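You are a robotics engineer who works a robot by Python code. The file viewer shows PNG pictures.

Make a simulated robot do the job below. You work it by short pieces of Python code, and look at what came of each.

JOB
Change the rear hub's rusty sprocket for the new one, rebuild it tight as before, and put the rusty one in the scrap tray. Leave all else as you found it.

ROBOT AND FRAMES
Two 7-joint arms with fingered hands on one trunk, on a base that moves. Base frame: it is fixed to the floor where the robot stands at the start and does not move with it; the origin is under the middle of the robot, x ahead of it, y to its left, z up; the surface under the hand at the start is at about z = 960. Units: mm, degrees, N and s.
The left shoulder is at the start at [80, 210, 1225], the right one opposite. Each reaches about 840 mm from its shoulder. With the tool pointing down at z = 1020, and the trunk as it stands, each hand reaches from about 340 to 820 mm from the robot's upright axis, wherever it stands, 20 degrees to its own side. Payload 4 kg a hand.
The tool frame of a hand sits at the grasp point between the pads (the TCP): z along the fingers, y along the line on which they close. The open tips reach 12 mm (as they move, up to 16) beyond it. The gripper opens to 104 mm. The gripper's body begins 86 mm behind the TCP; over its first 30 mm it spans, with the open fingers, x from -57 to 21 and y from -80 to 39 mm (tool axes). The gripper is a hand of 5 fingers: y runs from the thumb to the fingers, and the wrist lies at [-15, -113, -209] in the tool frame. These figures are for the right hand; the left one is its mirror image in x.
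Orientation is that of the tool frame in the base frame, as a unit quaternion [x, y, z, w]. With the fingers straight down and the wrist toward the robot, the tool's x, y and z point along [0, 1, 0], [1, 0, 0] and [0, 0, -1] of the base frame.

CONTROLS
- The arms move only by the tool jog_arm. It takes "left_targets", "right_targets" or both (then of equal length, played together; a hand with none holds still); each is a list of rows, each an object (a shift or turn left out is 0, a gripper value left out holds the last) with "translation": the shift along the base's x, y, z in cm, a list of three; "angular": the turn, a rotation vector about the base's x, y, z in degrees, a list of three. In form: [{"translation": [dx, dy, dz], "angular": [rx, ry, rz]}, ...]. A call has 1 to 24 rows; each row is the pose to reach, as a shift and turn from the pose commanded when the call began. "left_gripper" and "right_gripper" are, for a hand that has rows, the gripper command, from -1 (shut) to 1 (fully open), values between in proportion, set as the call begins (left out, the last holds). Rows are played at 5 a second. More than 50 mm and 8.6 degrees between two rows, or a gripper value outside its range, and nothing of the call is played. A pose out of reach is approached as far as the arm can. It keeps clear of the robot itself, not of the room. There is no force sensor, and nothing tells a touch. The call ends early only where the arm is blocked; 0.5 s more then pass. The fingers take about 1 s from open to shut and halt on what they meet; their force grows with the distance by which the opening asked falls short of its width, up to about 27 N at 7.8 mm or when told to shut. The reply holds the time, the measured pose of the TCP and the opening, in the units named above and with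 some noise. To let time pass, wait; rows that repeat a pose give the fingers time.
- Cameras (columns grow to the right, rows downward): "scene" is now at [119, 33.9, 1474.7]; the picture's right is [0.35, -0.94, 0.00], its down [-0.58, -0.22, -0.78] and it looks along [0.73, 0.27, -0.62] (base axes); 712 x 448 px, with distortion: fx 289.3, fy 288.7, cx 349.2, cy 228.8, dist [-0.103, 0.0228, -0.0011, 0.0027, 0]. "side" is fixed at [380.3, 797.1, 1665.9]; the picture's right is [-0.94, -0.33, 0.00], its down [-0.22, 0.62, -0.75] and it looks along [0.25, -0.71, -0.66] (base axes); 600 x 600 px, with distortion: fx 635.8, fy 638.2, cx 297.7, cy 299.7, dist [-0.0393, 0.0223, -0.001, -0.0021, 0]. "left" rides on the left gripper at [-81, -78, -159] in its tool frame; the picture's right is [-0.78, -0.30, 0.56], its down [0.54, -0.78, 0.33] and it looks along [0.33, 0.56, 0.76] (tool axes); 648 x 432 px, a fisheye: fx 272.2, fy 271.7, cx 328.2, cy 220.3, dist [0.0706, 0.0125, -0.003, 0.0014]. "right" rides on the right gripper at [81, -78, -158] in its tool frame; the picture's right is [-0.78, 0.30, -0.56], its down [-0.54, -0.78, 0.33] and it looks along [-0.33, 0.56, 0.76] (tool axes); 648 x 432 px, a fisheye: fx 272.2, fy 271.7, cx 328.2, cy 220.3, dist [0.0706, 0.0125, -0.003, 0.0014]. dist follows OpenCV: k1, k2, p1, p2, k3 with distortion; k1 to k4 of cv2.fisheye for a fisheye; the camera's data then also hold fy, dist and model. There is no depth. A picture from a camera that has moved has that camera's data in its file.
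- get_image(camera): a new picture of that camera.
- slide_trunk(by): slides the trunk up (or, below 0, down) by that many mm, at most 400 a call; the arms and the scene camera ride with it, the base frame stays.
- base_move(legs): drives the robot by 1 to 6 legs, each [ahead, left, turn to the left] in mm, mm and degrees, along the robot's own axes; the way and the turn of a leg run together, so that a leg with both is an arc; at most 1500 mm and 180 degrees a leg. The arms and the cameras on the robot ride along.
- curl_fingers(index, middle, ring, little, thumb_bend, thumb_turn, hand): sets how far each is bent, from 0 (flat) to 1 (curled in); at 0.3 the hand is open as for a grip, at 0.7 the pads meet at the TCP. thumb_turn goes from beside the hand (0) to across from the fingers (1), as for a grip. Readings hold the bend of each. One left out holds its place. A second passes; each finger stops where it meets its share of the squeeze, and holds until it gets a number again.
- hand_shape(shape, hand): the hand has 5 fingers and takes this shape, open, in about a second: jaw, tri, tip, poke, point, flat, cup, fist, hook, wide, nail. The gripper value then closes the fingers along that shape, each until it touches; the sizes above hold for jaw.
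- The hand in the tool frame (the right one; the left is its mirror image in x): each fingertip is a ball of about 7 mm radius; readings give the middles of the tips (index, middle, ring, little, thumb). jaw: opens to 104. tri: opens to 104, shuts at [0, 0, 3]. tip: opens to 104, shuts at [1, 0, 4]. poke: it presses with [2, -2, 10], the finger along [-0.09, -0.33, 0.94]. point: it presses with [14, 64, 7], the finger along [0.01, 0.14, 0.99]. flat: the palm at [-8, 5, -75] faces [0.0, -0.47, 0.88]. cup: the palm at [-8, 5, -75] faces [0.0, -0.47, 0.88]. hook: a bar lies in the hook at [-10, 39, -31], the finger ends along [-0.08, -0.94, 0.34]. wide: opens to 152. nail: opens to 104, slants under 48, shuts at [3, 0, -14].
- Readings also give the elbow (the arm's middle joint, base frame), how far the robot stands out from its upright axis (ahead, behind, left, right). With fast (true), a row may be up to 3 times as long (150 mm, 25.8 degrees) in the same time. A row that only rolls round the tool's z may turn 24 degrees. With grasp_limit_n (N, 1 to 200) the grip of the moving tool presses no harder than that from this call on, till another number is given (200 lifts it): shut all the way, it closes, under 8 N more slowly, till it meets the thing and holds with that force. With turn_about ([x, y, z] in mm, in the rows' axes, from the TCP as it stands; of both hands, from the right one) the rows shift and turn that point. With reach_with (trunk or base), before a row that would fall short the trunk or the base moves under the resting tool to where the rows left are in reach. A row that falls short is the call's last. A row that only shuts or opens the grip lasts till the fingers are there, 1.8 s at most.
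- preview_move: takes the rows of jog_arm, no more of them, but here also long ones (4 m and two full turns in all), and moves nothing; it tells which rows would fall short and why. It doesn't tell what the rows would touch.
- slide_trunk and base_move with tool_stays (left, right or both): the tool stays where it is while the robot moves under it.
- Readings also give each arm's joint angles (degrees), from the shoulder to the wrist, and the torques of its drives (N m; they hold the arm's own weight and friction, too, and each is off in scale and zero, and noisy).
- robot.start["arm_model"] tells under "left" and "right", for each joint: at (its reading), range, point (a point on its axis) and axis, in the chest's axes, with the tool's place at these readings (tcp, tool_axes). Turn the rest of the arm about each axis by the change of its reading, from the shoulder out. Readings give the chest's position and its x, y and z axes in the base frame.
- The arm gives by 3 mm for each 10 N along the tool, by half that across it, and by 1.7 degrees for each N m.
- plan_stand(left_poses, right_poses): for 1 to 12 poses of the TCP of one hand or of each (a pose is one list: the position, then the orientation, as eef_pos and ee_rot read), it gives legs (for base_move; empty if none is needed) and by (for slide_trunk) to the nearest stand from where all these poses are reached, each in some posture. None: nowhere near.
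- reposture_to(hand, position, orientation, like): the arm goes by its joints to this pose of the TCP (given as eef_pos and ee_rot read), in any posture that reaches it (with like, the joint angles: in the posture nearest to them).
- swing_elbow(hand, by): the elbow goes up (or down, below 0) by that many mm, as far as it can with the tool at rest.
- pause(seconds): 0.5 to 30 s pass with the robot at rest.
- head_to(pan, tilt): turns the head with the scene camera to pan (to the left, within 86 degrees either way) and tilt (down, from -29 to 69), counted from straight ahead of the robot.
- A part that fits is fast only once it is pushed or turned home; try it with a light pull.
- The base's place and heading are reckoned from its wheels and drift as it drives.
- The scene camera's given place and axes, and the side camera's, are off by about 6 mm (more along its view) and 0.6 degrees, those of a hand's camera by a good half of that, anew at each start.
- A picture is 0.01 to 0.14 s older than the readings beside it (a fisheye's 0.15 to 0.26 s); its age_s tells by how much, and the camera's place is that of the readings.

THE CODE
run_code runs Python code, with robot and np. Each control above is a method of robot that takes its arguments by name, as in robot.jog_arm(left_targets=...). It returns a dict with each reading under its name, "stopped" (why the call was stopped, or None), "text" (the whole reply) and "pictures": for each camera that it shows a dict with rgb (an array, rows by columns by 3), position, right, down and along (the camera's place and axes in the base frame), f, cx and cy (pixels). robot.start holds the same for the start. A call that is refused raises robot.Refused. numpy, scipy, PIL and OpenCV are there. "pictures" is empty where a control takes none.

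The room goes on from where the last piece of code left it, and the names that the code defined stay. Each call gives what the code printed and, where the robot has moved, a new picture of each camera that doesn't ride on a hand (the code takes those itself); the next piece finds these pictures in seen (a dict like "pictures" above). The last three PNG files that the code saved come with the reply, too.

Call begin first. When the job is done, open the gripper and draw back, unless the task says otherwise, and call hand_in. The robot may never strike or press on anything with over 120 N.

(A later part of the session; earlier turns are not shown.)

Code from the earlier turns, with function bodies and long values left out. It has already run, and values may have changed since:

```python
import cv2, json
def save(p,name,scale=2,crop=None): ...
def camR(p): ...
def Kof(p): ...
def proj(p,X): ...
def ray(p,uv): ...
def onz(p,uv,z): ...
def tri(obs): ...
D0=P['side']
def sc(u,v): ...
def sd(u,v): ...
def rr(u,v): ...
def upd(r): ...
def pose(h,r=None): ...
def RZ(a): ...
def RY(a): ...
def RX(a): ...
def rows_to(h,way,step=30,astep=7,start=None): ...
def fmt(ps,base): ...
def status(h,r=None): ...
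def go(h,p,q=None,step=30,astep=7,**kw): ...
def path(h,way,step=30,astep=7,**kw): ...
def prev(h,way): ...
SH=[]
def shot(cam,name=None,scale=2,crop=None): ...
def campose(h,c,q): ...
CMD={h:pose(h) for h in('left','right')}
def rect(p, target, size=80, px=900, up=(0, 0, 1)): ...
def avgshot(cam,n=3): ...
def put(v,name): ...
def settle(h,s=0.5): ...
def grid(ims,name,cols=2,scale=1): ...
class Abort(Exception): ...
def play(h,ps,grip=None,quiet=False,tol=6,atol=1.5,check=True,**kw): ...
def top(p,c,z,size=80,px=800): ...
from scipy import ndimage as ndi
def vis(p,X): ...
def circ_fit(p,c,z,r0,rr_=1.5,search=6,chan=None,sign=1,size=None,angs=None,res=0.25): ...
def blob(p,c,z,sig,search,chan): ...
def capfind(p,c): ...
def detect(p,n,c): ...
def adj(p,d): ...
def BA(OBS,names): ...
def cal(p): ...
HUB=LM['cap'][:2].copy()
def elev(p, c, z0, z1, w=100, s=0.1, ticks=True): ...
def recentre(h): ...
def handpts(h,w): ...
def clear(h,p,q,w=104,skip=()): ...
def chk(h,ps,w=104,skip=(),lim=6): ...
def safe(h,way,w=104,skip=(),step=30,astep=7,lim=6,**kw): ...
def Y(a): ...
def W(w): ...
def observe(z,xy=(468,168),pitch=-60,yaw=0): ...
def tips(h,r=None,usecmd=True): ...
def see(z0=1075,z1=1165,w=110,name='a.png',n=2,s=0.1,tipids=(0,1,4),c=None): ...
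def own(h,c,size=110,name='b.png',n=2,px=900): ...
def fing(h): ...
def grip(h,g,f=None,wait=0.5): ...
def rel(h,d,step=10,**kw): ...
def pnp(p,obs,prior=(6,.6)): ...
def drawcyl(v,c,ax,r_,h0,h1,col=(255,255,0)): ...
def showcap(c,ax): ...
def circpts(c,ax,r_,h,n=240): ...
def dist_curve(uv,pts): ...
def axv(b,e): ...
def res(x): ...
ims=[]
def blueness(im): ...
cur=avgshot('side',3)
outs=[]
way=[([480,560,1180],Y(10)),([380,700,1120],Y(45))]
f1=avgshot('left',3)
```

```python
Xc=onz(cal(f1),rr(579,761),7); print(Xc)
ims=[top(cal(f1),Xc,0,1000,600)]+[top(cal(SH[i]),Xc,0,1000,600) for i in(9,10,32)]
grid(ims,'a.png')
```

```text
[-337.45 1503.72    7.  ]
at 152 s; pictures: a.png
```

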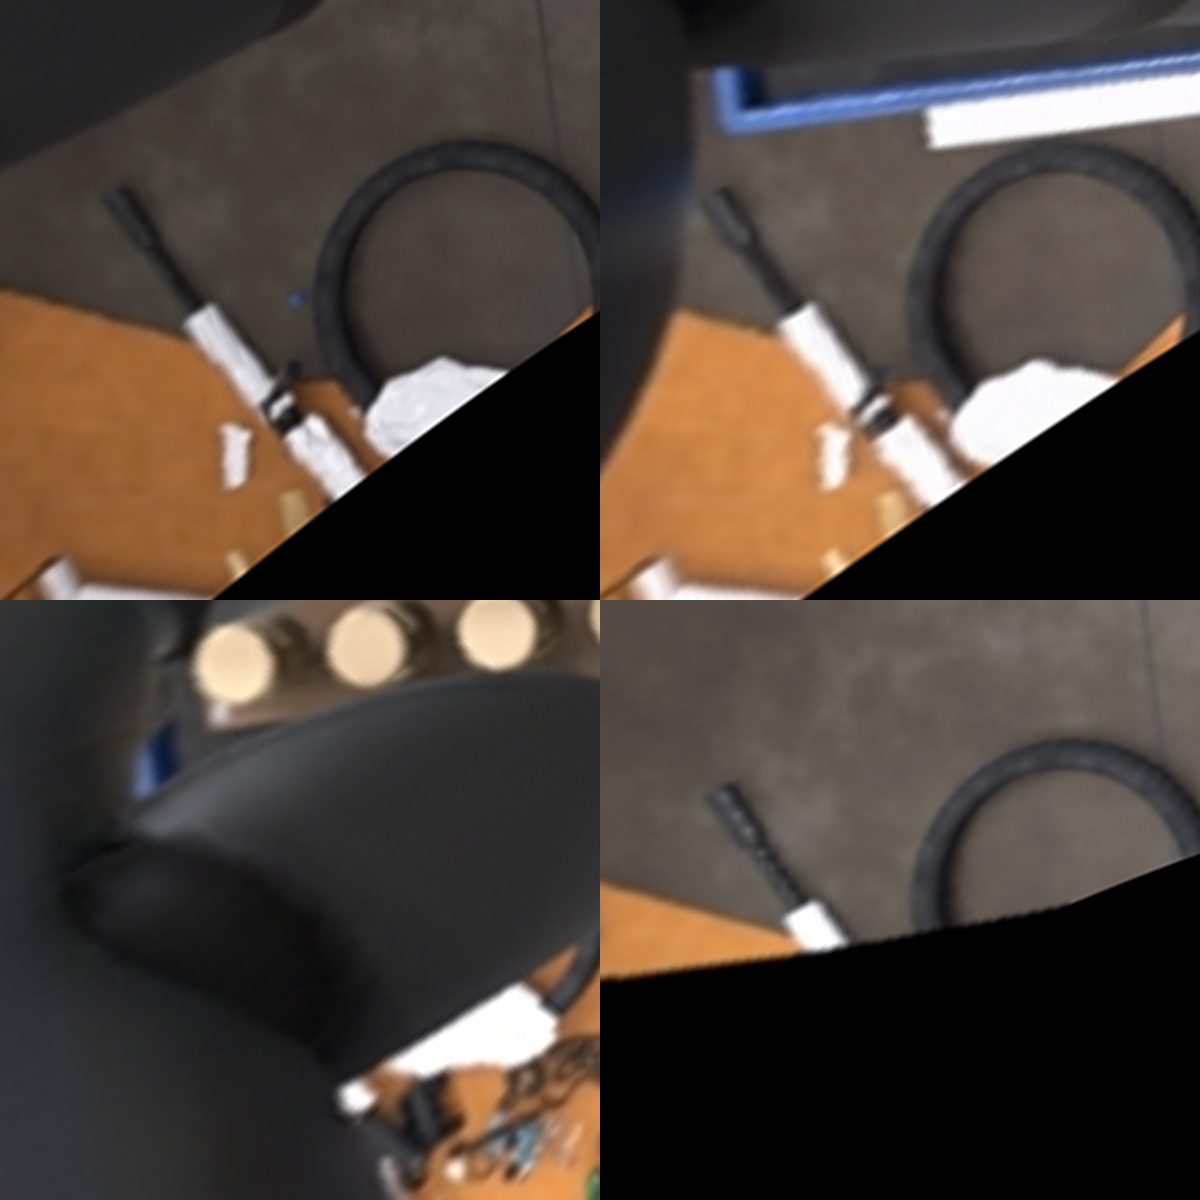

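```python
upd(robot.pause(seconds=2)); f2=avgshot('left',2); put(top(cal(f2),Xc,0,600,400),'c.png')
CAPFLOOR=Xc
def hp(c,z,yaw,off=(0,0)):
    q=Y(yaw); return np.r_[c[0],c[1],z]-q.apply([off[0],off[1],0]),q
safe('left',[([480,520,1190],Y(10)),([560,330,1200],Y(-10))],w=10)
upd(robot.hand_shape(shape='tri',hand='left')); upd(robot.pause(seconds=1))
safe('left',[hp(HUB,1200,7.5,(0,1.4))],grip=W(40))
safe('left',[hp(HUB,1160,7.5,(0,1.4))],w=40,skip=['hub2']); settle('left')
go('left',*hp(HUB,1131,7.5,(0,1.4)),step=10); settle('left'); fing('left')
see(1100,1170,80); own('left',[*HUB,1128],90)
```

```text
shot 63 left [ 380.5  585.6 1278.3]
left t 157.4 pos [ 559.1  327.9 1200.7] err [-0.9 -2.1  0.7] aerr [0.18 0.15 0.1 ] w 0.0 J [47.8, 82.4, -38.1, 80.3, 61.4, -101.6, 5.3] stopped None
left t 161.0 pos [ 579.1  214.  1199.6] err [ 2.53 -0.27 -0.4 ] aerr [ 0.08  0.09 -0.12] w 40.8 J [32.6, 85.8, -46.1, 84.8, 48.7, -106.4, 37.8] stopped None
left t 162.1 pos [ 578.9  212.7 1160.4] err [ 2.33 -1.57  0.4 ] aerr [ 0.09 -0.08 -0.12] w 40.5 J [33.8, 80.0, -48.6, 88.4, 45.7, -103.7, 38.6] stopped None
left t 163.5 pos [ 577.   213.1 1132.4] err [ 0.43 -1.17  1.4 ] aerr [ 0.16  0.01 -0.12] w 40.5 J [35.6, 76.2, -51.4, 90.8, 44.2, -101.0, 39.4] stopped None
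w 40.5 tips [[-8.0, 26.9, 4.2], [8.7, 26.9, 4.1], [25.4, -6.9, -55.3], [37.0, -7.4, -60.9], [0.9, -27.9, 2.3]] bend [0.55, 0.55, 0.95, 0.96, 0.54, 1.0] tq [0.01, 19.94, 6.16, 2.92, -0.59, 0.86, -0.01]
shot 64 right [ 468.3  167.7 1134. ]
shot 65 left [ 509.9  122.3 1292.6]
at 164 s; pictures: scene, side, c.png, a.png, b.png
```

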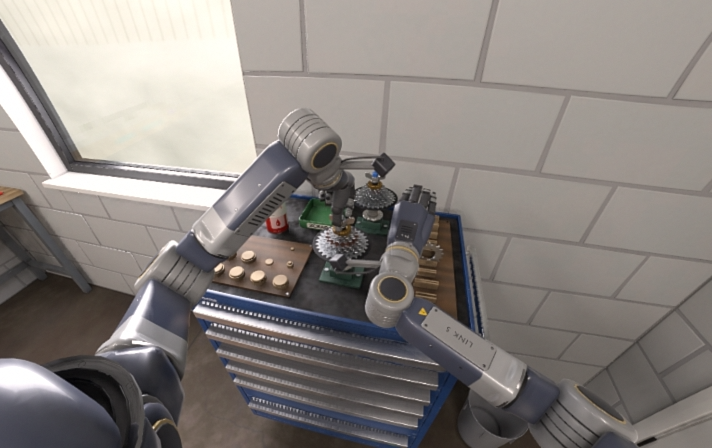

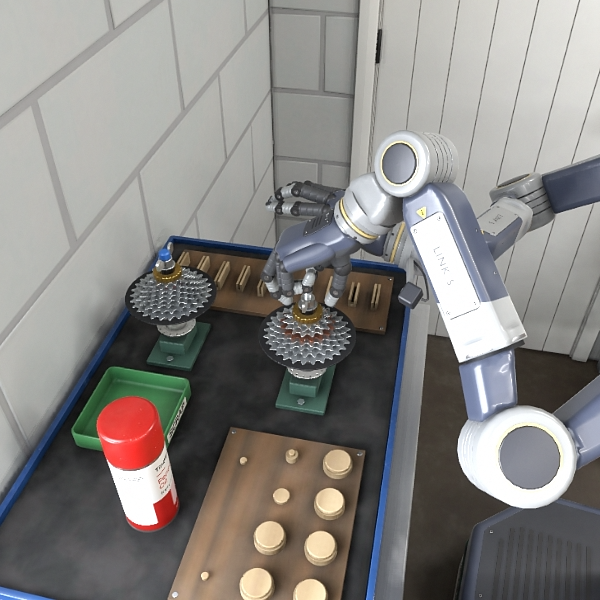

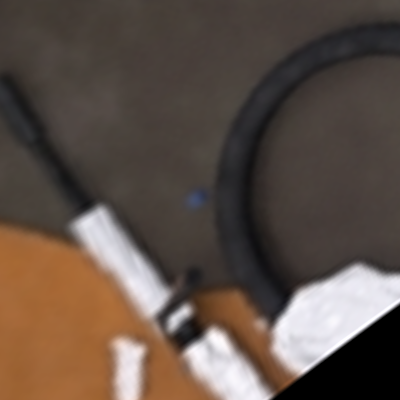

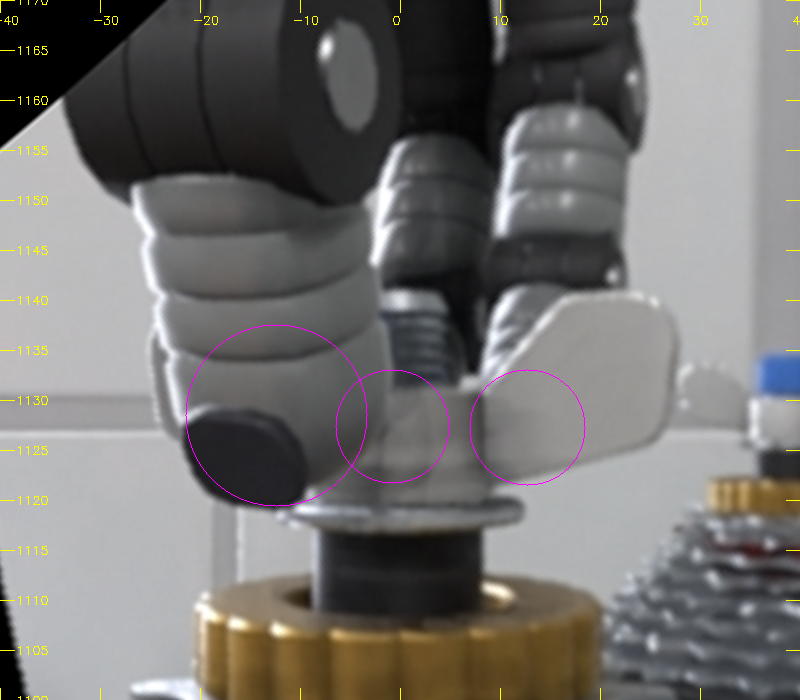

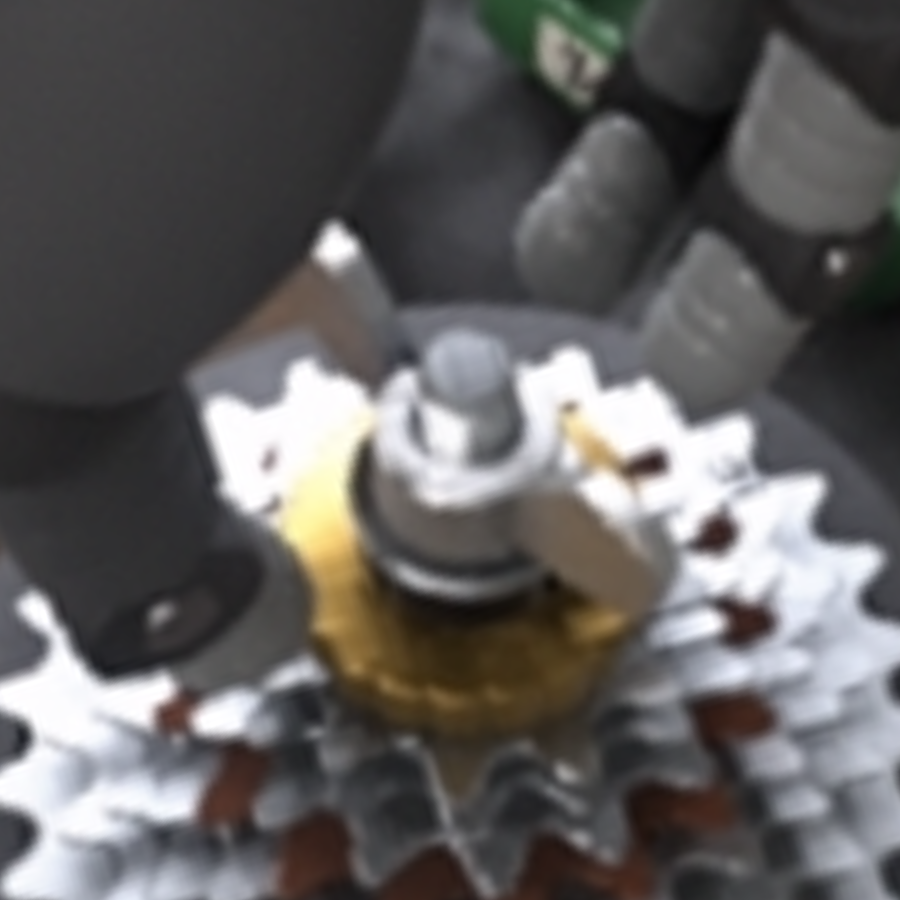

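```python
def turn(h,c,a,dz=0,astep=5,**kw):
    p0,q0=CMD[h]; n=max(1,int(np.ceil(abs(a)/astep))); C=np.r_[c[0],c[1],0]
    ps=[(C+RZ(a*i/n).apply(p0-C)+[0,0,dz*i/n],RZ(a*i/n)*q0) for i in range(1,n+1)]
    return play(h,ps,**kw)
def tv(z,c=None,size=80,px=600,h='left',n=1,deg=True):
    c=HUB if c is None else c
    im=top(cal(avgshot(h,n)),c,z,size,px).copy(); s=size/px
    if deg:
        for a in range(0,360,15):
            d=np.array([-np.sin(np.radians(a)),-np.cos(np.radians(a))]); o=np.array([px/2,px/2])
            cv2.line(im,tuple((o+d*px*.46).astype(int)),tuple((o+d*px*.485).astype(int)),(255,255,0),1)
            if a%45==0: cv2.putText(im,str(a),tuple((o+d*px*.43+[-10,4]).astype(int)),0,0.45,(255,0,255),1)
        cv2.drawMarker(im,(px//2,px//2),(255,0,0),0,10,1)
    return im
grip('left',-1,25); i1=tv(1139)
turn('left',HUB,35,astep=4,atol=4); upd(robot.pause(seconds=0.5)); fing('left'); i2=tv(1139)
grid([i1,i2],'b.png'); see(1100,1170,80)
```

```text
w 10.4 tips [[-9.4, 12.2, 4.1], [7.9, 13.2, 3.1], [24.4, -3.7, -66.1], [37.4, -5.0, -71.1], [-0.7, -12.0, 1.8]] bend [0.66, 0.66, 1.0, 1.0, 0.65, 1.0] tq [1.03, 19.88, 6.23, 2.59, -1.11, 0.42, -0.09]
shot 66 left [ 509.8  122.3 1292.2]
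left t 169.7 pos [ 579.1  209.2 1132.8] err [ 2.17 -4.3   1.8 ] aerr [ 0.12 -0.3  -0.55] w 10.4 J [28.0, 83.4, -60.3, 85.0, 37.6, -114.7, 75.0] stopped None
w 10.7 tips [[-9.1, 7.6, 2.8], [3.1, 15.8, 3.7], [24.4, -3.7, -66.1], [37.4, -5.0, -71.1], [-4.3, -9.7, 1.9]] bend [0.7, 0.63, 1.0, 1.0, 0.66, 1.0] tq [2.41, 18.7, 4.84, 1.92, -0.83, -2.48, -0.34]
shot 67 left [ 575.    97.4 1289.6]
shot 68 right [ 469.5  165.3 1133.3]
at 170 s; pictures: scene, side, b.png, a.png
```

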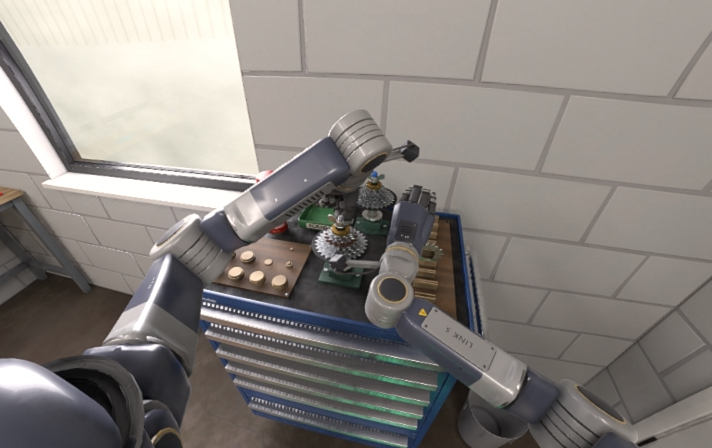

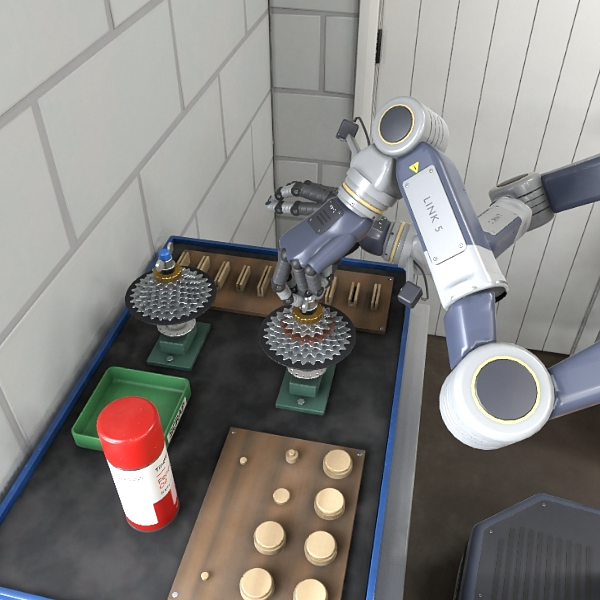

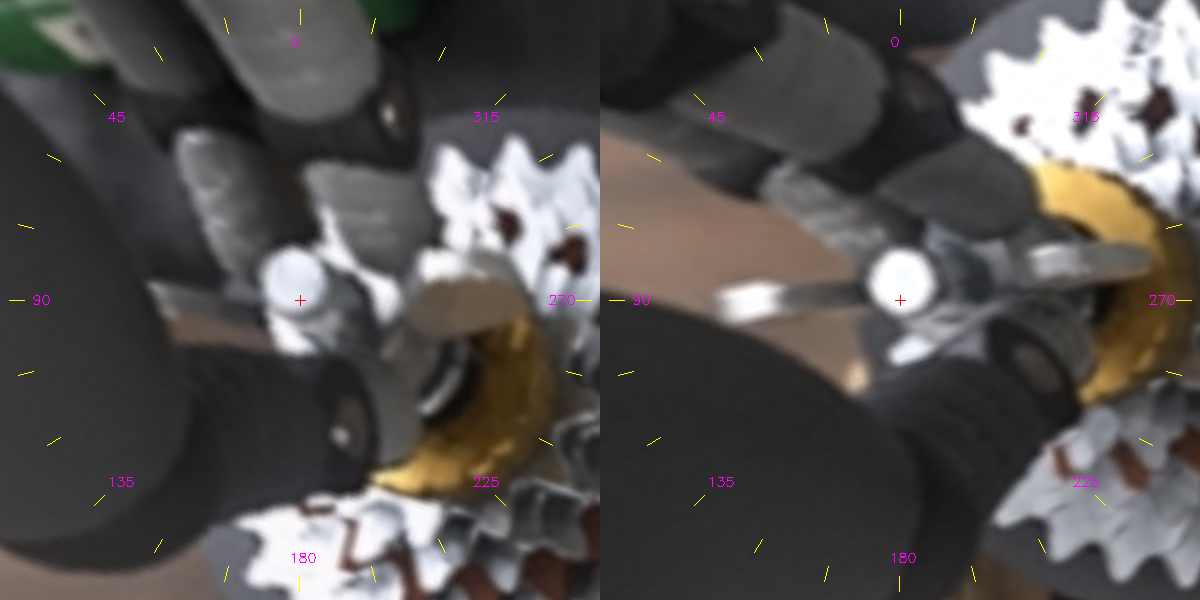

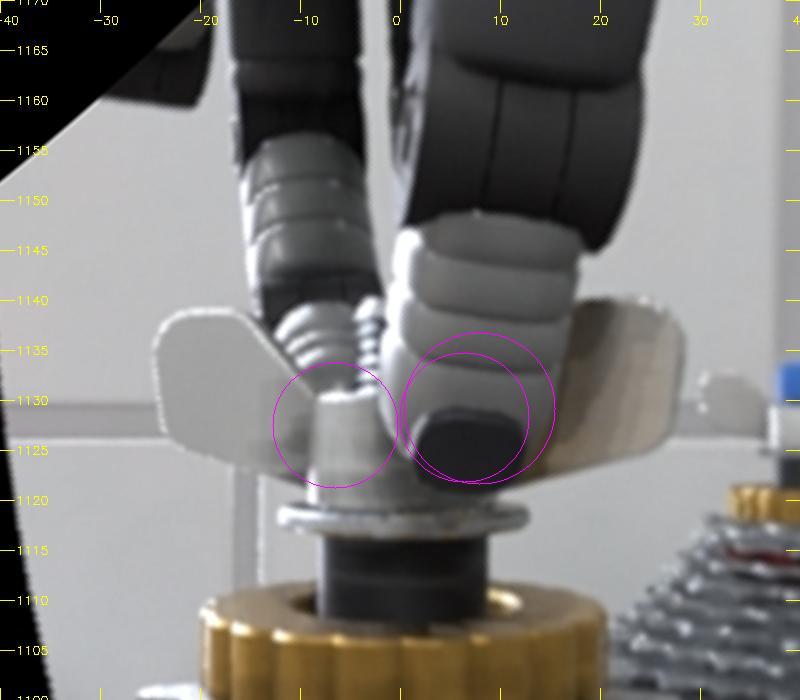

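```python
grip('left',W(40),200)
rel('left',[0,0,35]); go('left',*hp(HUB,1175,0))
upd(robot.hand_shape(shape='tip',hand='left')); grip('left',W(40))
def thumbpose(wing,z,r_=21,gap=11.5,sgn=1):
    # thumb ball beside the wing at bearing `wing`, pushing along tool +y
    u=axv(wing,0); t=sgn*axv(wing+90,0); c=np.r_[HUB,z]+r_*u-gap*t
    q=Y(wing+sgn*90); return c-q.apply([0,-27.5,3]),q
p,q=thumbpose(-82.5,1132); print(p)
go('left',p+[0,0,30],q); go('left',p,q,step=10); settle('left'); fing('left')
ims=[tv(1139)]
for a in(12,10,10):
    turn('left',HUB,a,astep=3,atol=4,tol=10); upd(robot.pause(seconds=0.5)); fing('left'); ims.append(tv(1139))
grid(ims,'b.png'); see(1100,1170,80)
```

```text
w 40.5 tips [[-7.8, 27.3, 3.7], [9.2, 27.3, 3.7], [24.2, -6.4, -54.5], [35.6, -7.4, -62.2], [0.0, -27.8, 2.4]] bend [0.54, 0.55, 0.95, 0.96, 0.55, 1.0] tq [0.06, 20.12, 5.86, 2.61, -0.87, 0.37, 0.0]
left t 173.7 pos [ 577.3  213.  1168.6] err [ 0.37 -0.5   2.6 ] aerr [ 0.1  -0.05 -0.04] w 40.5 J [29.1, 92.3, -62.9, 81.7, 47.0, -114.3, 76.7] stopped None
left t 176.2 pos [ 577.6  214.8 1175.2] err [-0.36  0.35  0.2 ] aerr [ 0.08 -0.08  0.16] w 40.5 J [42.9, 92.1, -61.2, 87.1, 65.4, -90.7, 38.2] stopped None
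w 39.0 tips [[-1.8, 26.4, 4.2], [8.8, -4.6, -46.4], [25.5, -6.7, -56.0], [35.6, -7.4, -62.2], [0.0, -28.5, 2.9]] bend [0.55, 0.93, 0.95, 0.96, 0.55, 1.0] tq [0.03, 19.18, 7.11, 1.04, -0.57, 0.84, 0.01]
[ 596.57  195.72 1135.  ]
left t 180.2 pos [ 596.2  195.2 1164.2] err [-0.37 -0.52 -0.8 ] aerr [0.06 0.25 0.2 ] w 39.0 J [37.6, 94.2, -65.8, 83.3, 62.2, -90.8, 47.8] stopped None
left t 181.1 pos [ 596.3  194.8 1134.4] err [-0.27 -0.92 -0.6 ] aerr [0.08 0.09 0.2 ] w 39.0 J [38.5, 90.3, -67.9, 85.7, 59.2, -88.6, 49.0] stopped None
w 39.0 tips [[-1.8, 26.4, 4.2], [8.8, -4.6, -46.4], [25.5, -6.7, -56.0], [35.6, -7.4, -62.2], [0.0, -28.5, 2.9]] bend [0.55, 0.93, 0.95, 0.96, 0.55, 1.0] tq [0.1, 19.73, 7.47, 0.69, -0.72, 0.72, -0.05]
shot 69 left [ 529.3  105.7 1294. ]
left t 182.7 pos [ 598.9  197.7 1135.5] err [-1.15 -2.29  0.5 ] aerr [-0.09  0.07 -0.12] w 39.5 J [35.2, 91.4, -69.1, 84.0, 55.1, -94.3, 60.6] stopped None
w 39.5 tips [[-1.8, 26.4, 4.2], [8.8, -4.6, -46.4], [25.5, -6.7, -56.0], [35.6, -7.4, -62.2], [0.0, -28.5, 2.9]] bend [0.55, 0.93, 0.95, 0.96, 0.55, 1.0] tq [0.03, 20.02, 7.25, 1.14, -0.92, 0.71, -0.02]
shot 70 left [ 552.3   95.8 1292.9]
left t 184.4 pos [ 602.3  201.7 1135.5] err [ 0.07 -2.35  0.5 ] aerr [ 0.1  -0.06 -0.01] w 42.3 J [32.0, 92.3, -70.1, 81.2, 52.3, -99.5, 69.2] stopped None
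w 41.2 tips [[-1.8, 26.4, 4.2], [8.8, -4.6, -46.4], [25.5, -6.7, -56.0], [35.6, -7.4, -62.2], [0.6, -30.4, 3.0]] bend [0.55, 0.93, 0.95, 0.96, 0.54, 1.0] tq [0.22, 21.1, 7.45, 0.29, -1.84, 1.26, 0.22]
shot 71 left [ 573.    92.4 1293.7]
left t 186.2 pos [ 601.   207.2 1135.5] err [-2.67 -1.22  0.5 ] aerr [ 0.36 -0.04 -0.43] w 39.8 J [29.4, 92.9, -71.7, 78.6, 50.7, -104.0, 77.4] stopped None
w 39.1 tips [[-1.8, 26.4, 4.2], [8.8, -4.6, -46.4], [25.5, -6.7, -56.0], [35.6, -7.4, -62.2], [0.4, -28.1, 2.2]] bend [0.55, 0.93, 0.95, 0.96, 0.55, 1.0] tq [0.81, 21.51, 6.7, -0.72, -2.53, 1.47, 0.45]
shot 72 left [ 591.2   92.7 1294.2]
shot 73 right [ 467.   168.  1134.1]
at 187 s; pictures: scene, side, b.png, a.png
```

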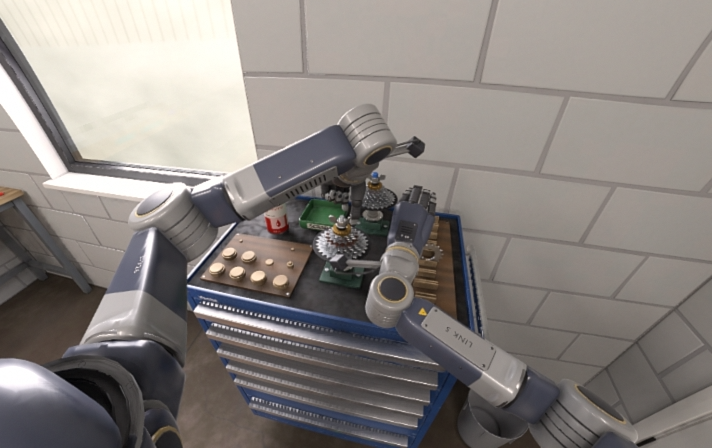

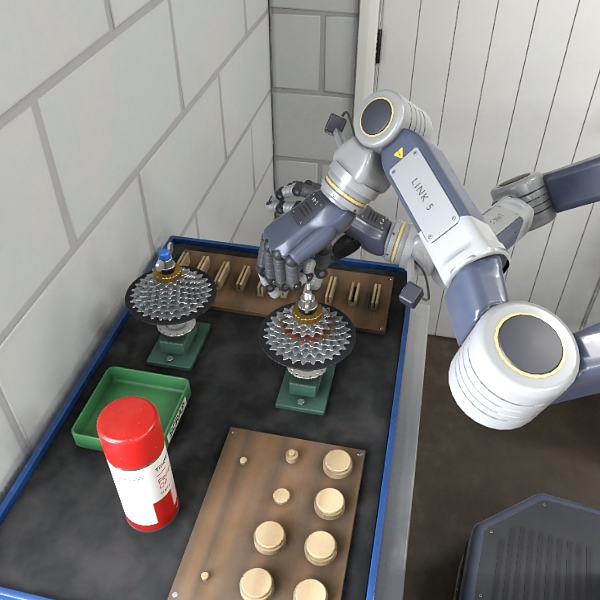

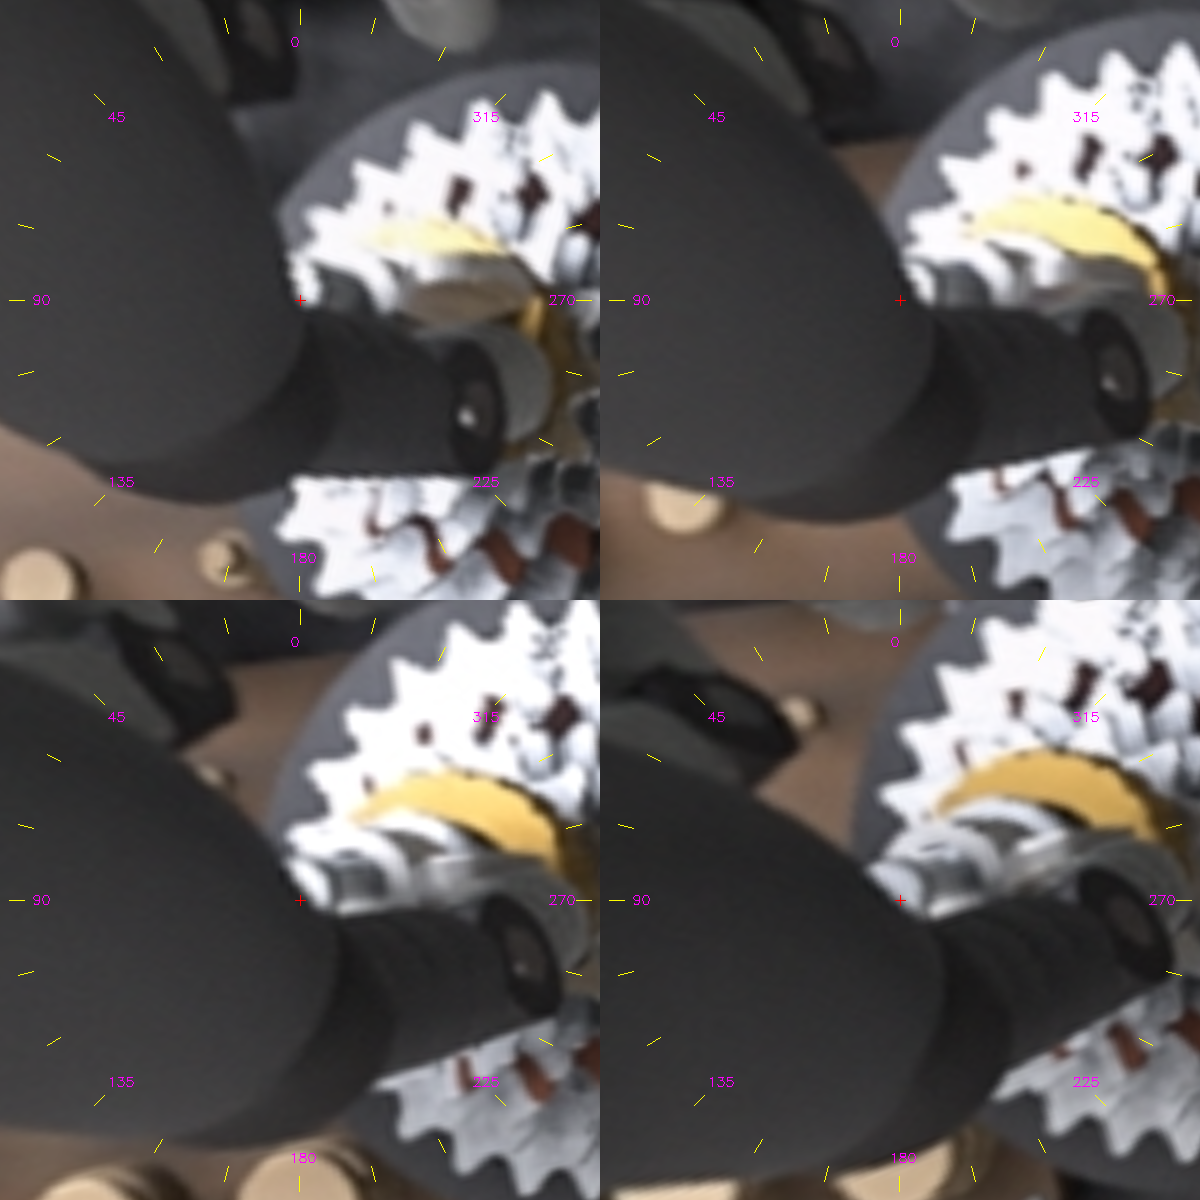

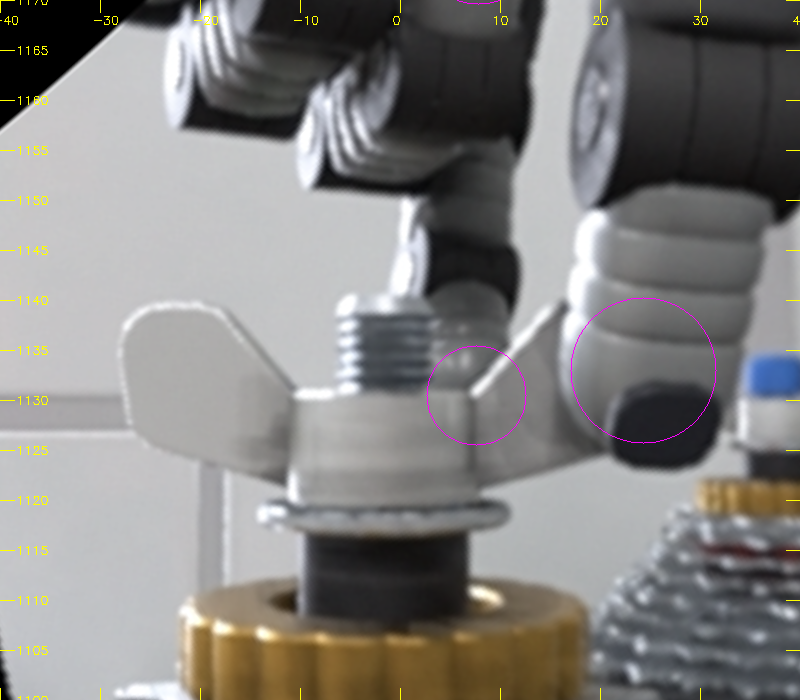

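```python
def orbit(h,c,a,pt,dz=0,astep=8,**kw):
    # move tool point pt round c by a degrees, orientation kept
    p0,q0=CMD[h]; t0=p0+q0.apply(pt); n=max(1,int(np.ceil(abs(a)/astep))); C=np.r_[c[0],c[1],0]
    return play(h,[(C+RZ(a*i/n).apply(t0-C)+[0,0,dz*i/n]-q0.apply(pt),q0) for i in range(1,n+1)],**kw)
ims=[]
for a in(8,8):
    orbit('left',HUB,a,[0,-27.5,3],astep=3,atol=4,tol=10); upd(robot.pause(seconds=0.5)); fing('left'); ims.append(tv(1139))
    ims.append(rect(cal(shot('side')),[*HUB,1130],90,600)['rgb'])
grid(ims,'b.png'); see(1100,1170,80)
```

```text
left t 187.9 pos [ 604.7  206.6 1134.7] err [-2.19 -2.67 -0.3 ] aerr [ 0.26  0.01 -0.32] w 39.3 J [29.1, 92.9, -71.8, 77.7, 50.5, -103.6, 77.1] stopped None
w 39.3 tips [[-1.8, 26.4, 4.2], [8.8, -4.6, -46.4], [25.5, -6.7, -56.0], [35.6, -7.4, -62.2], [-0.9, -27.3, 2.8]] bend [0.55, 0.93, 0.95, 0.96, 0.55, 1.0] tq [0.77, 21.96, 6.78, -0.77, -2.21, 1.07, 0.28]
shot 74 left [ 596.3   93.4 1293.5]
shot 75 side [ 380.3  797.1 1665.9]
left t 189.4 pos [ 608.8  208.7 1135.1] err [-1.17 -1.87  0.1 ] aerr [ 0.26  0.01 -0.32] w 40.7 J [29.1, 92.9, -71.7, 76.9, 50.3, -103.1, 76.4] stopped None
w 40.5 tips [[-1.8, 26.4, 4.2], [8.8, -4.6, -46.4], [25.5, -6.7, -56.0], [35.6, -7.4, -62.2], [0.0, -29.1, 3.2]] bend [0.55, 0.93, 0.95, 0.96, 0.55, 1.0] tq [1.01, 22.23, 6.48, -0.79, -2.34, 1.03, 0.24]
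shot 76 left [ 597.8   95.2 1293.4]
shot 77 side [ 380.3  797.1 1665.9]
shot 78 right [ 467.1  167.9 1134.1]
at 190 s; pictures: scene, side, b.png, a.png
```

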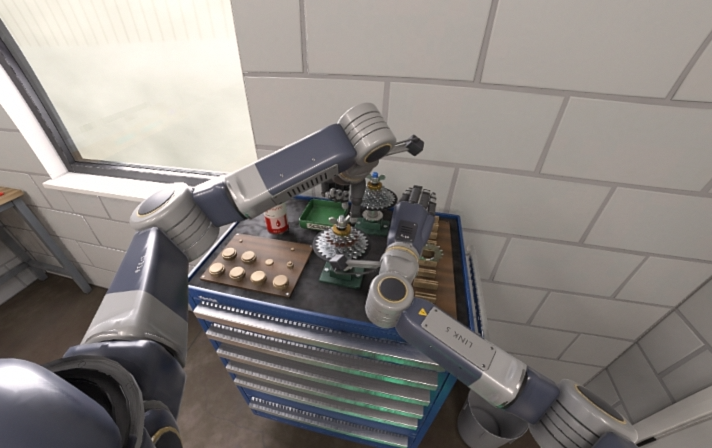

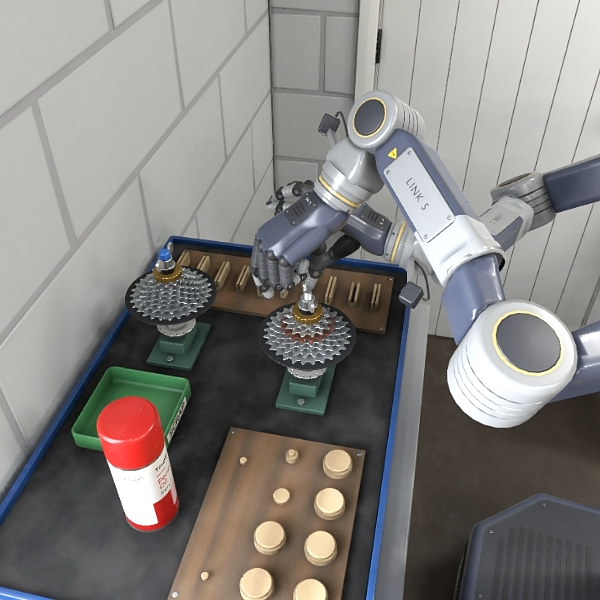

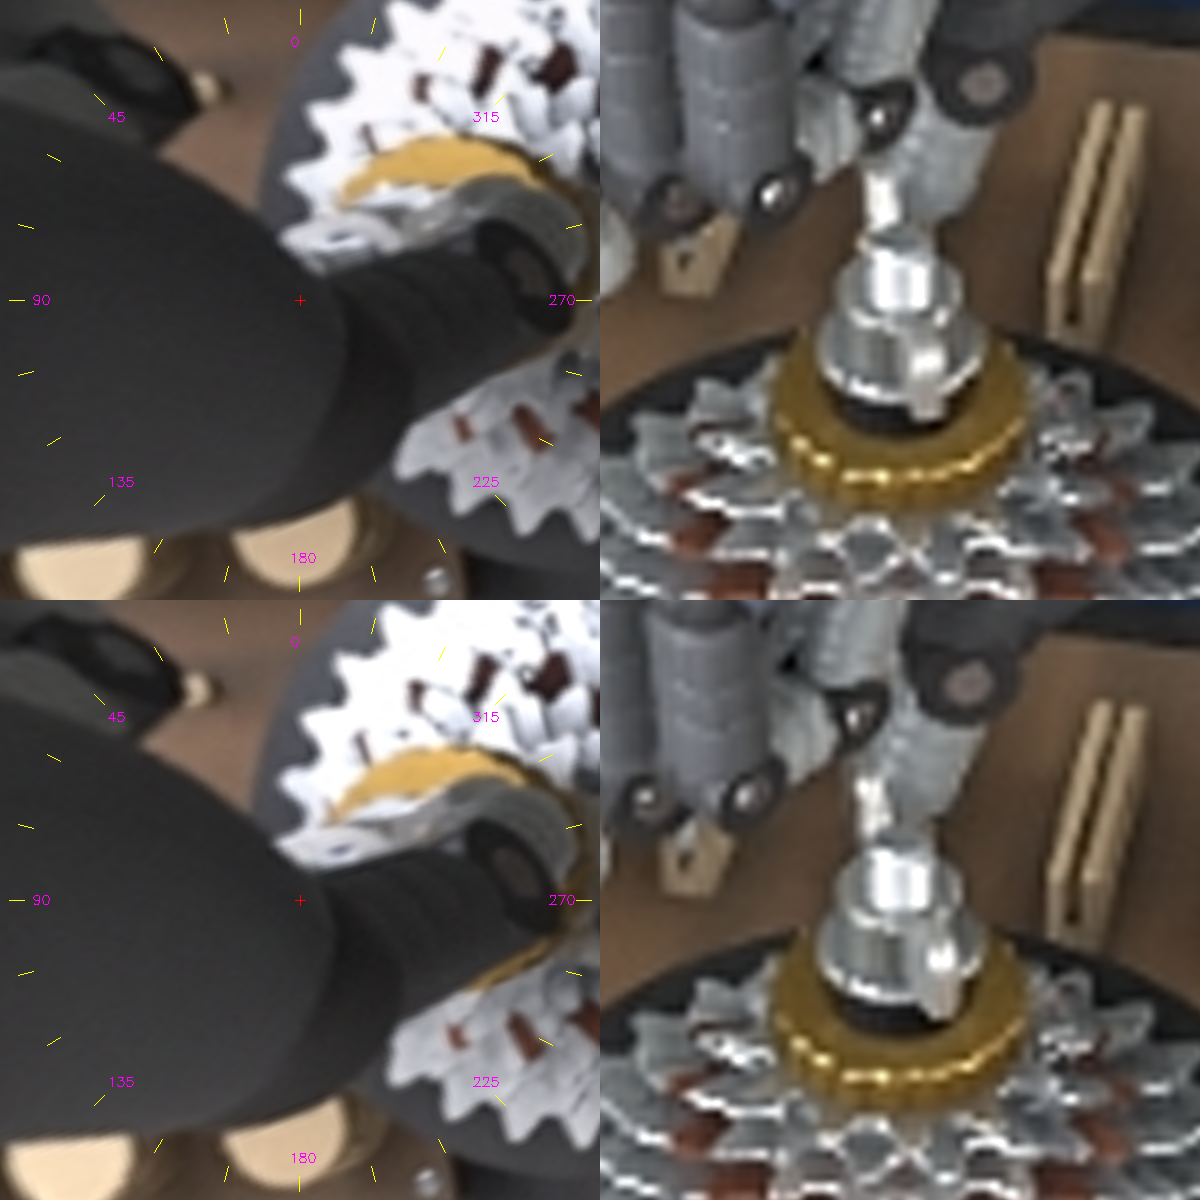

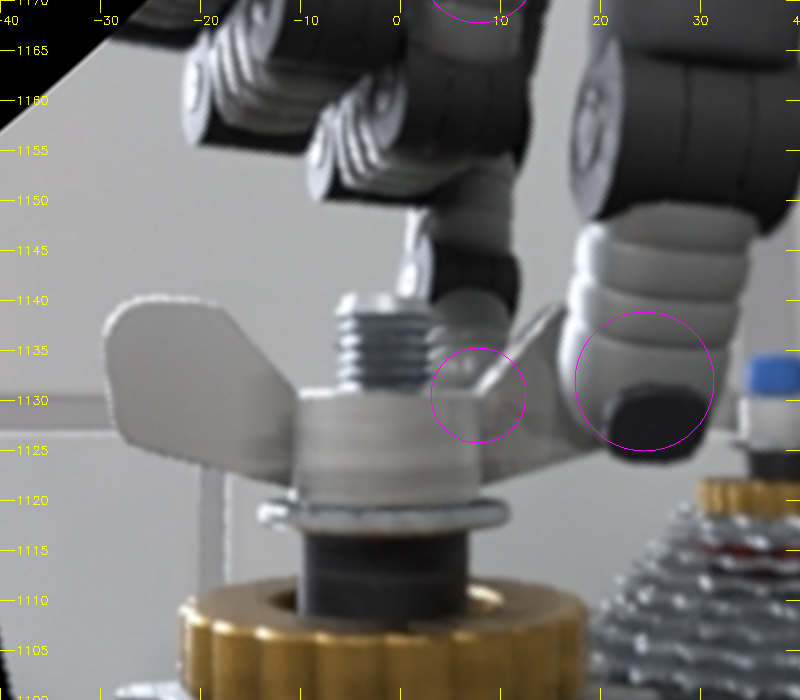

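```python
ims=[]
for a in(15,15,15):
    orbit('left',HUB,a,[0,-27.5,3],astep=4,atol=4,tol=10); upd(robot.pause(seconds=0.5)); fing('left')
    ims.append(rect(cal(shot('side')),[*HUB,1130],90,400)['rgb'])
grid(ims,'b.png',3); see(1100,1170,80)
```

```text
left t 191.2 pos [ 614.5  211.6 1135.8] err [-0.64 -2.49  0.8 ] aerr [ 0.26  0.01 -0.17] w 38.5 J [28.8, 92.9, -71.7, 75.5, 50.1, -102.4, 75.5] stopped None
w 38.6 tips [[-1.8, 26.4, 4.2], [8.8, -4.6, -46.4], [25.5, -6.7, -56.0], [35.6, -7.4, -62.2], [0.4, -26.5, 3.1]] bend [0.55, 0.93, 0.95, 0.96, 0.56, 1.0] tq [1.03, 21.87, 6.46, -0.25, -2.0, 0.81, 0.13]
shot 79 side [ 380.3  797.1 1665.9]
left t 192.9 pos [ 618.8  217.9 1135.9] err [-0.41 -0.93  0.9 ] aerr [ 0.16 -0.2  -0.17] w 40.4 J [29.2, 92.9, -71.6, 74.6, 49.9, -101.7, 74.6] stopped None
w 40.1 tips [[-1.8, 26.4, 4.2], [8.8, -4.6, -46.4], [25.5, -6.7, -56.0], [35.6, -7.4, -62.2], [-0.3, -27.9, 3.5]] bend [0.55, 0.93, 0.95, 0.96, 0.55, 1.0] tq [1.27, 22.06, 6.37, -0.03, -2.06, 0.59, 0.02]
shot 80 side [ 380.3  797.1 1665.9]
left t 194.6 pos [ 621.4  220.8 1135.1] err [-0.53 -3.66  0.1 ] aerr [ 0.15  0.05 -0.07] w 37.9 J [29.4, 92.9, -71.4, 73.9, 49.9, -101.2, 73.9] stopped None
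w 38.8 tips [[-1.8, 26.4, 4.2], [8.8, -4.6, -46.4], [25.5, -6.7, -56.0], [35.6, -7.4, -62.2], [-0.8, -27.3, 2.6]] bend [0.55, 0.93, 0.95, 0.96, 0.56, 1.0] tq [1.16, 21.4, 6.08, 0.1, -1.77, 0.3, -0.05]
shot 81 side [ 380.3  797.1 1665.9]
shot 82 right [ 467.4  167.5 1133.3]
at 195 s; pictures: scene, side, b.png, a.png
```

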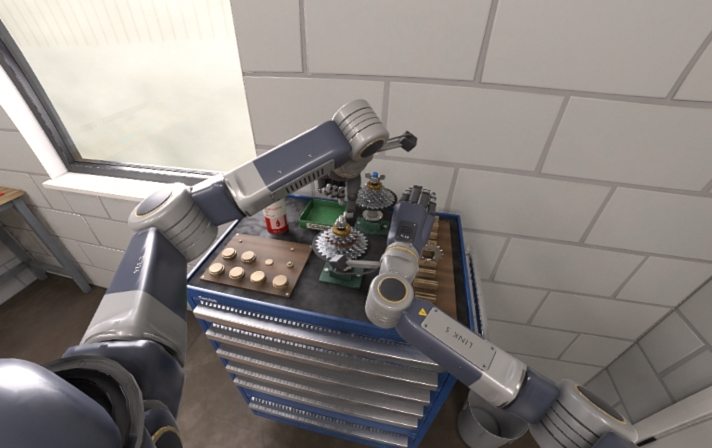

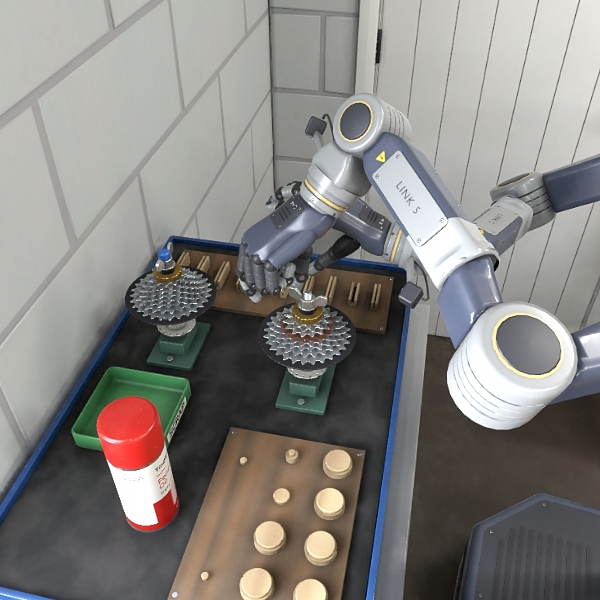

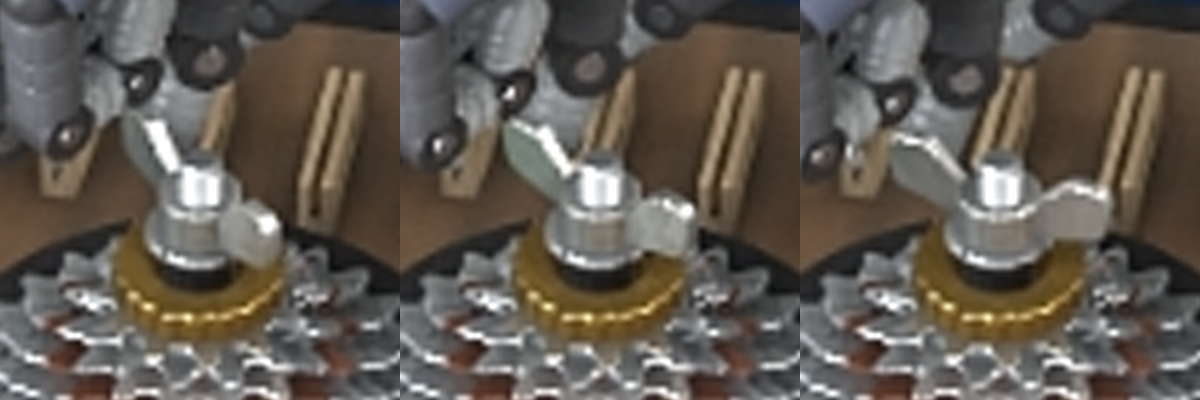

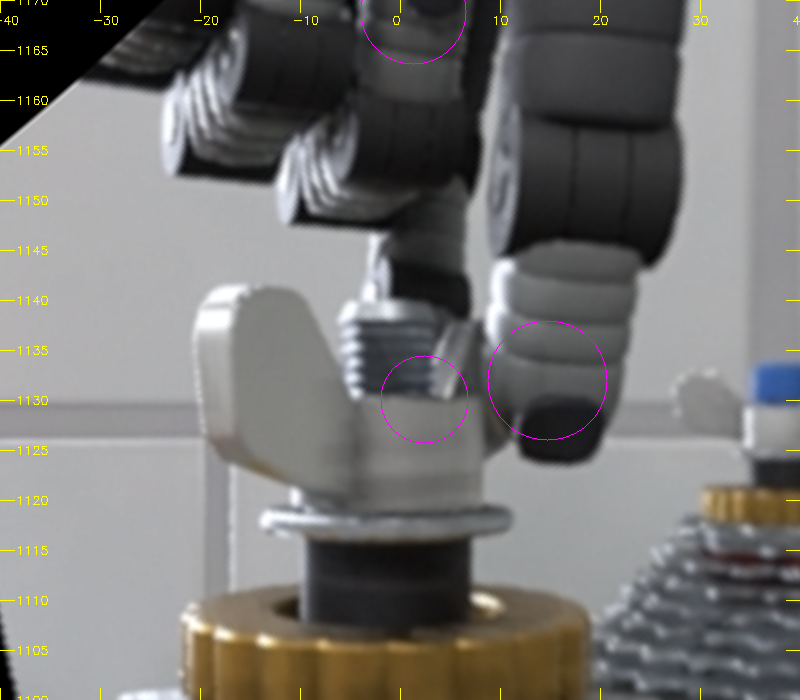

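```python
orbit('left',HUB,-8,[0,-27.5,3],quiet=True); rel('left',[0,0,30])
grip('left',W(78))
TH=np.array([0,-46.5,3.])
def thumb_at(b,z,r_=23,yaw=10):
    q=Y(yaw); return np.r_[HUB,z]+r_*axv(b,0)-q.apply(TH),q
def spin(b0,b1,z0,z1,r_=23,yaw=10,astep=20,**kw):
    n=int(np.ceil(abs(b1-b0)/astep))
    return play('left',[thumb_at(b0+(b1-b0)*i/n,z0+(z1-z0)*i/n,r_,yaw) for i in range(1,n+1)],**kw)
p,q=thumb_at(300,1132); safe('left',[(p+[0,0,30],q)],w=78,skip=['hub2']); go('left',p,q,step=10); settle('left')
i1=see(1100,1170,70,None,tipids=(4,))
spin(300,300+385,1132,1133,astep=15); settle('left'); fing('left')
i2=see(1100,1170,70,None,tipids=(4,)); grid([i1,i2],'a.png')
put(rect(cal(shot('side')),[*HUB,1130],90,400),'b.png')
```

```text
left t 196.9 pos [ 617.5  220.2 1164.7] err [-3.16 -1.17 -0.3 ] aerr [ 0.26  0.01 -0.17] w 40.3 J [28.6, 96.5, -69.9, 72.4, 52.1, -103.3, 72.6] stopped None
w 77.6 tips [[0.5, 45.7, 4.3], [8.8, -4.6, -46.4], [25.5, -6.7, -56.0], [35.6, -7.4, -62.2], [0.4, -47.4, 3.1]] bend [0.4, 0.93, 0.95, 0.96, 0.4, 0.99] tq [0.2, 21.25, 6.35, 1.18, -0.9, 0.4, -0.01]
left t 200.1 pos [ 636.   201.4 1165.1] err [ 0.74 -1.2   0.1 ] aerr [ 0.34 -0.13 -0.18] w 77.6 J [32.8, 93.4, -65.9, 73.4, 58.4, -88.5, 44.6] stopped None
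left t 201.0 pos [ 635.1  199.9 1134.4] err [-0.16 -2.7  -0.6 ] aerr [ 0.    0.   -0.02] w 77.6 J [34.0, 90.8, -68.5, 75.7, 57.0, -85.9, 46.4] stopped None
shot 83 right [ 469.   168.  1132.8]
left t 207.7 pos [ 642.7  206.  1137.3] err [ 0.1  -3.33  1.3 ] aerr [ 0.    0.   -0.02] w 79.8 J [33.7, 91.4, -68.2, 73.4, 57.6, -85.3, 44.8] stopped None
w 78.4 tips [[0.5, 45.7, 4.3], [8.8, -4.6, -46.4], [25.5, -6.7, -56.0], [35.6, -7.4, -62.2], [0.2, -46.5, 3.6]] bend [0.4, 0.93, 0.95, 0.96, 0.4, 0.99] tq [0.73, 21.8, 7.16, 0.99, -1.23, 0.84, -0.14]
shot 84 right [ 468.9  167.7 1132.9]
shot 85 side [ 380.3  797.1 1665.9]
at 208 s; pictures: scene, side, a.png, b.png
```

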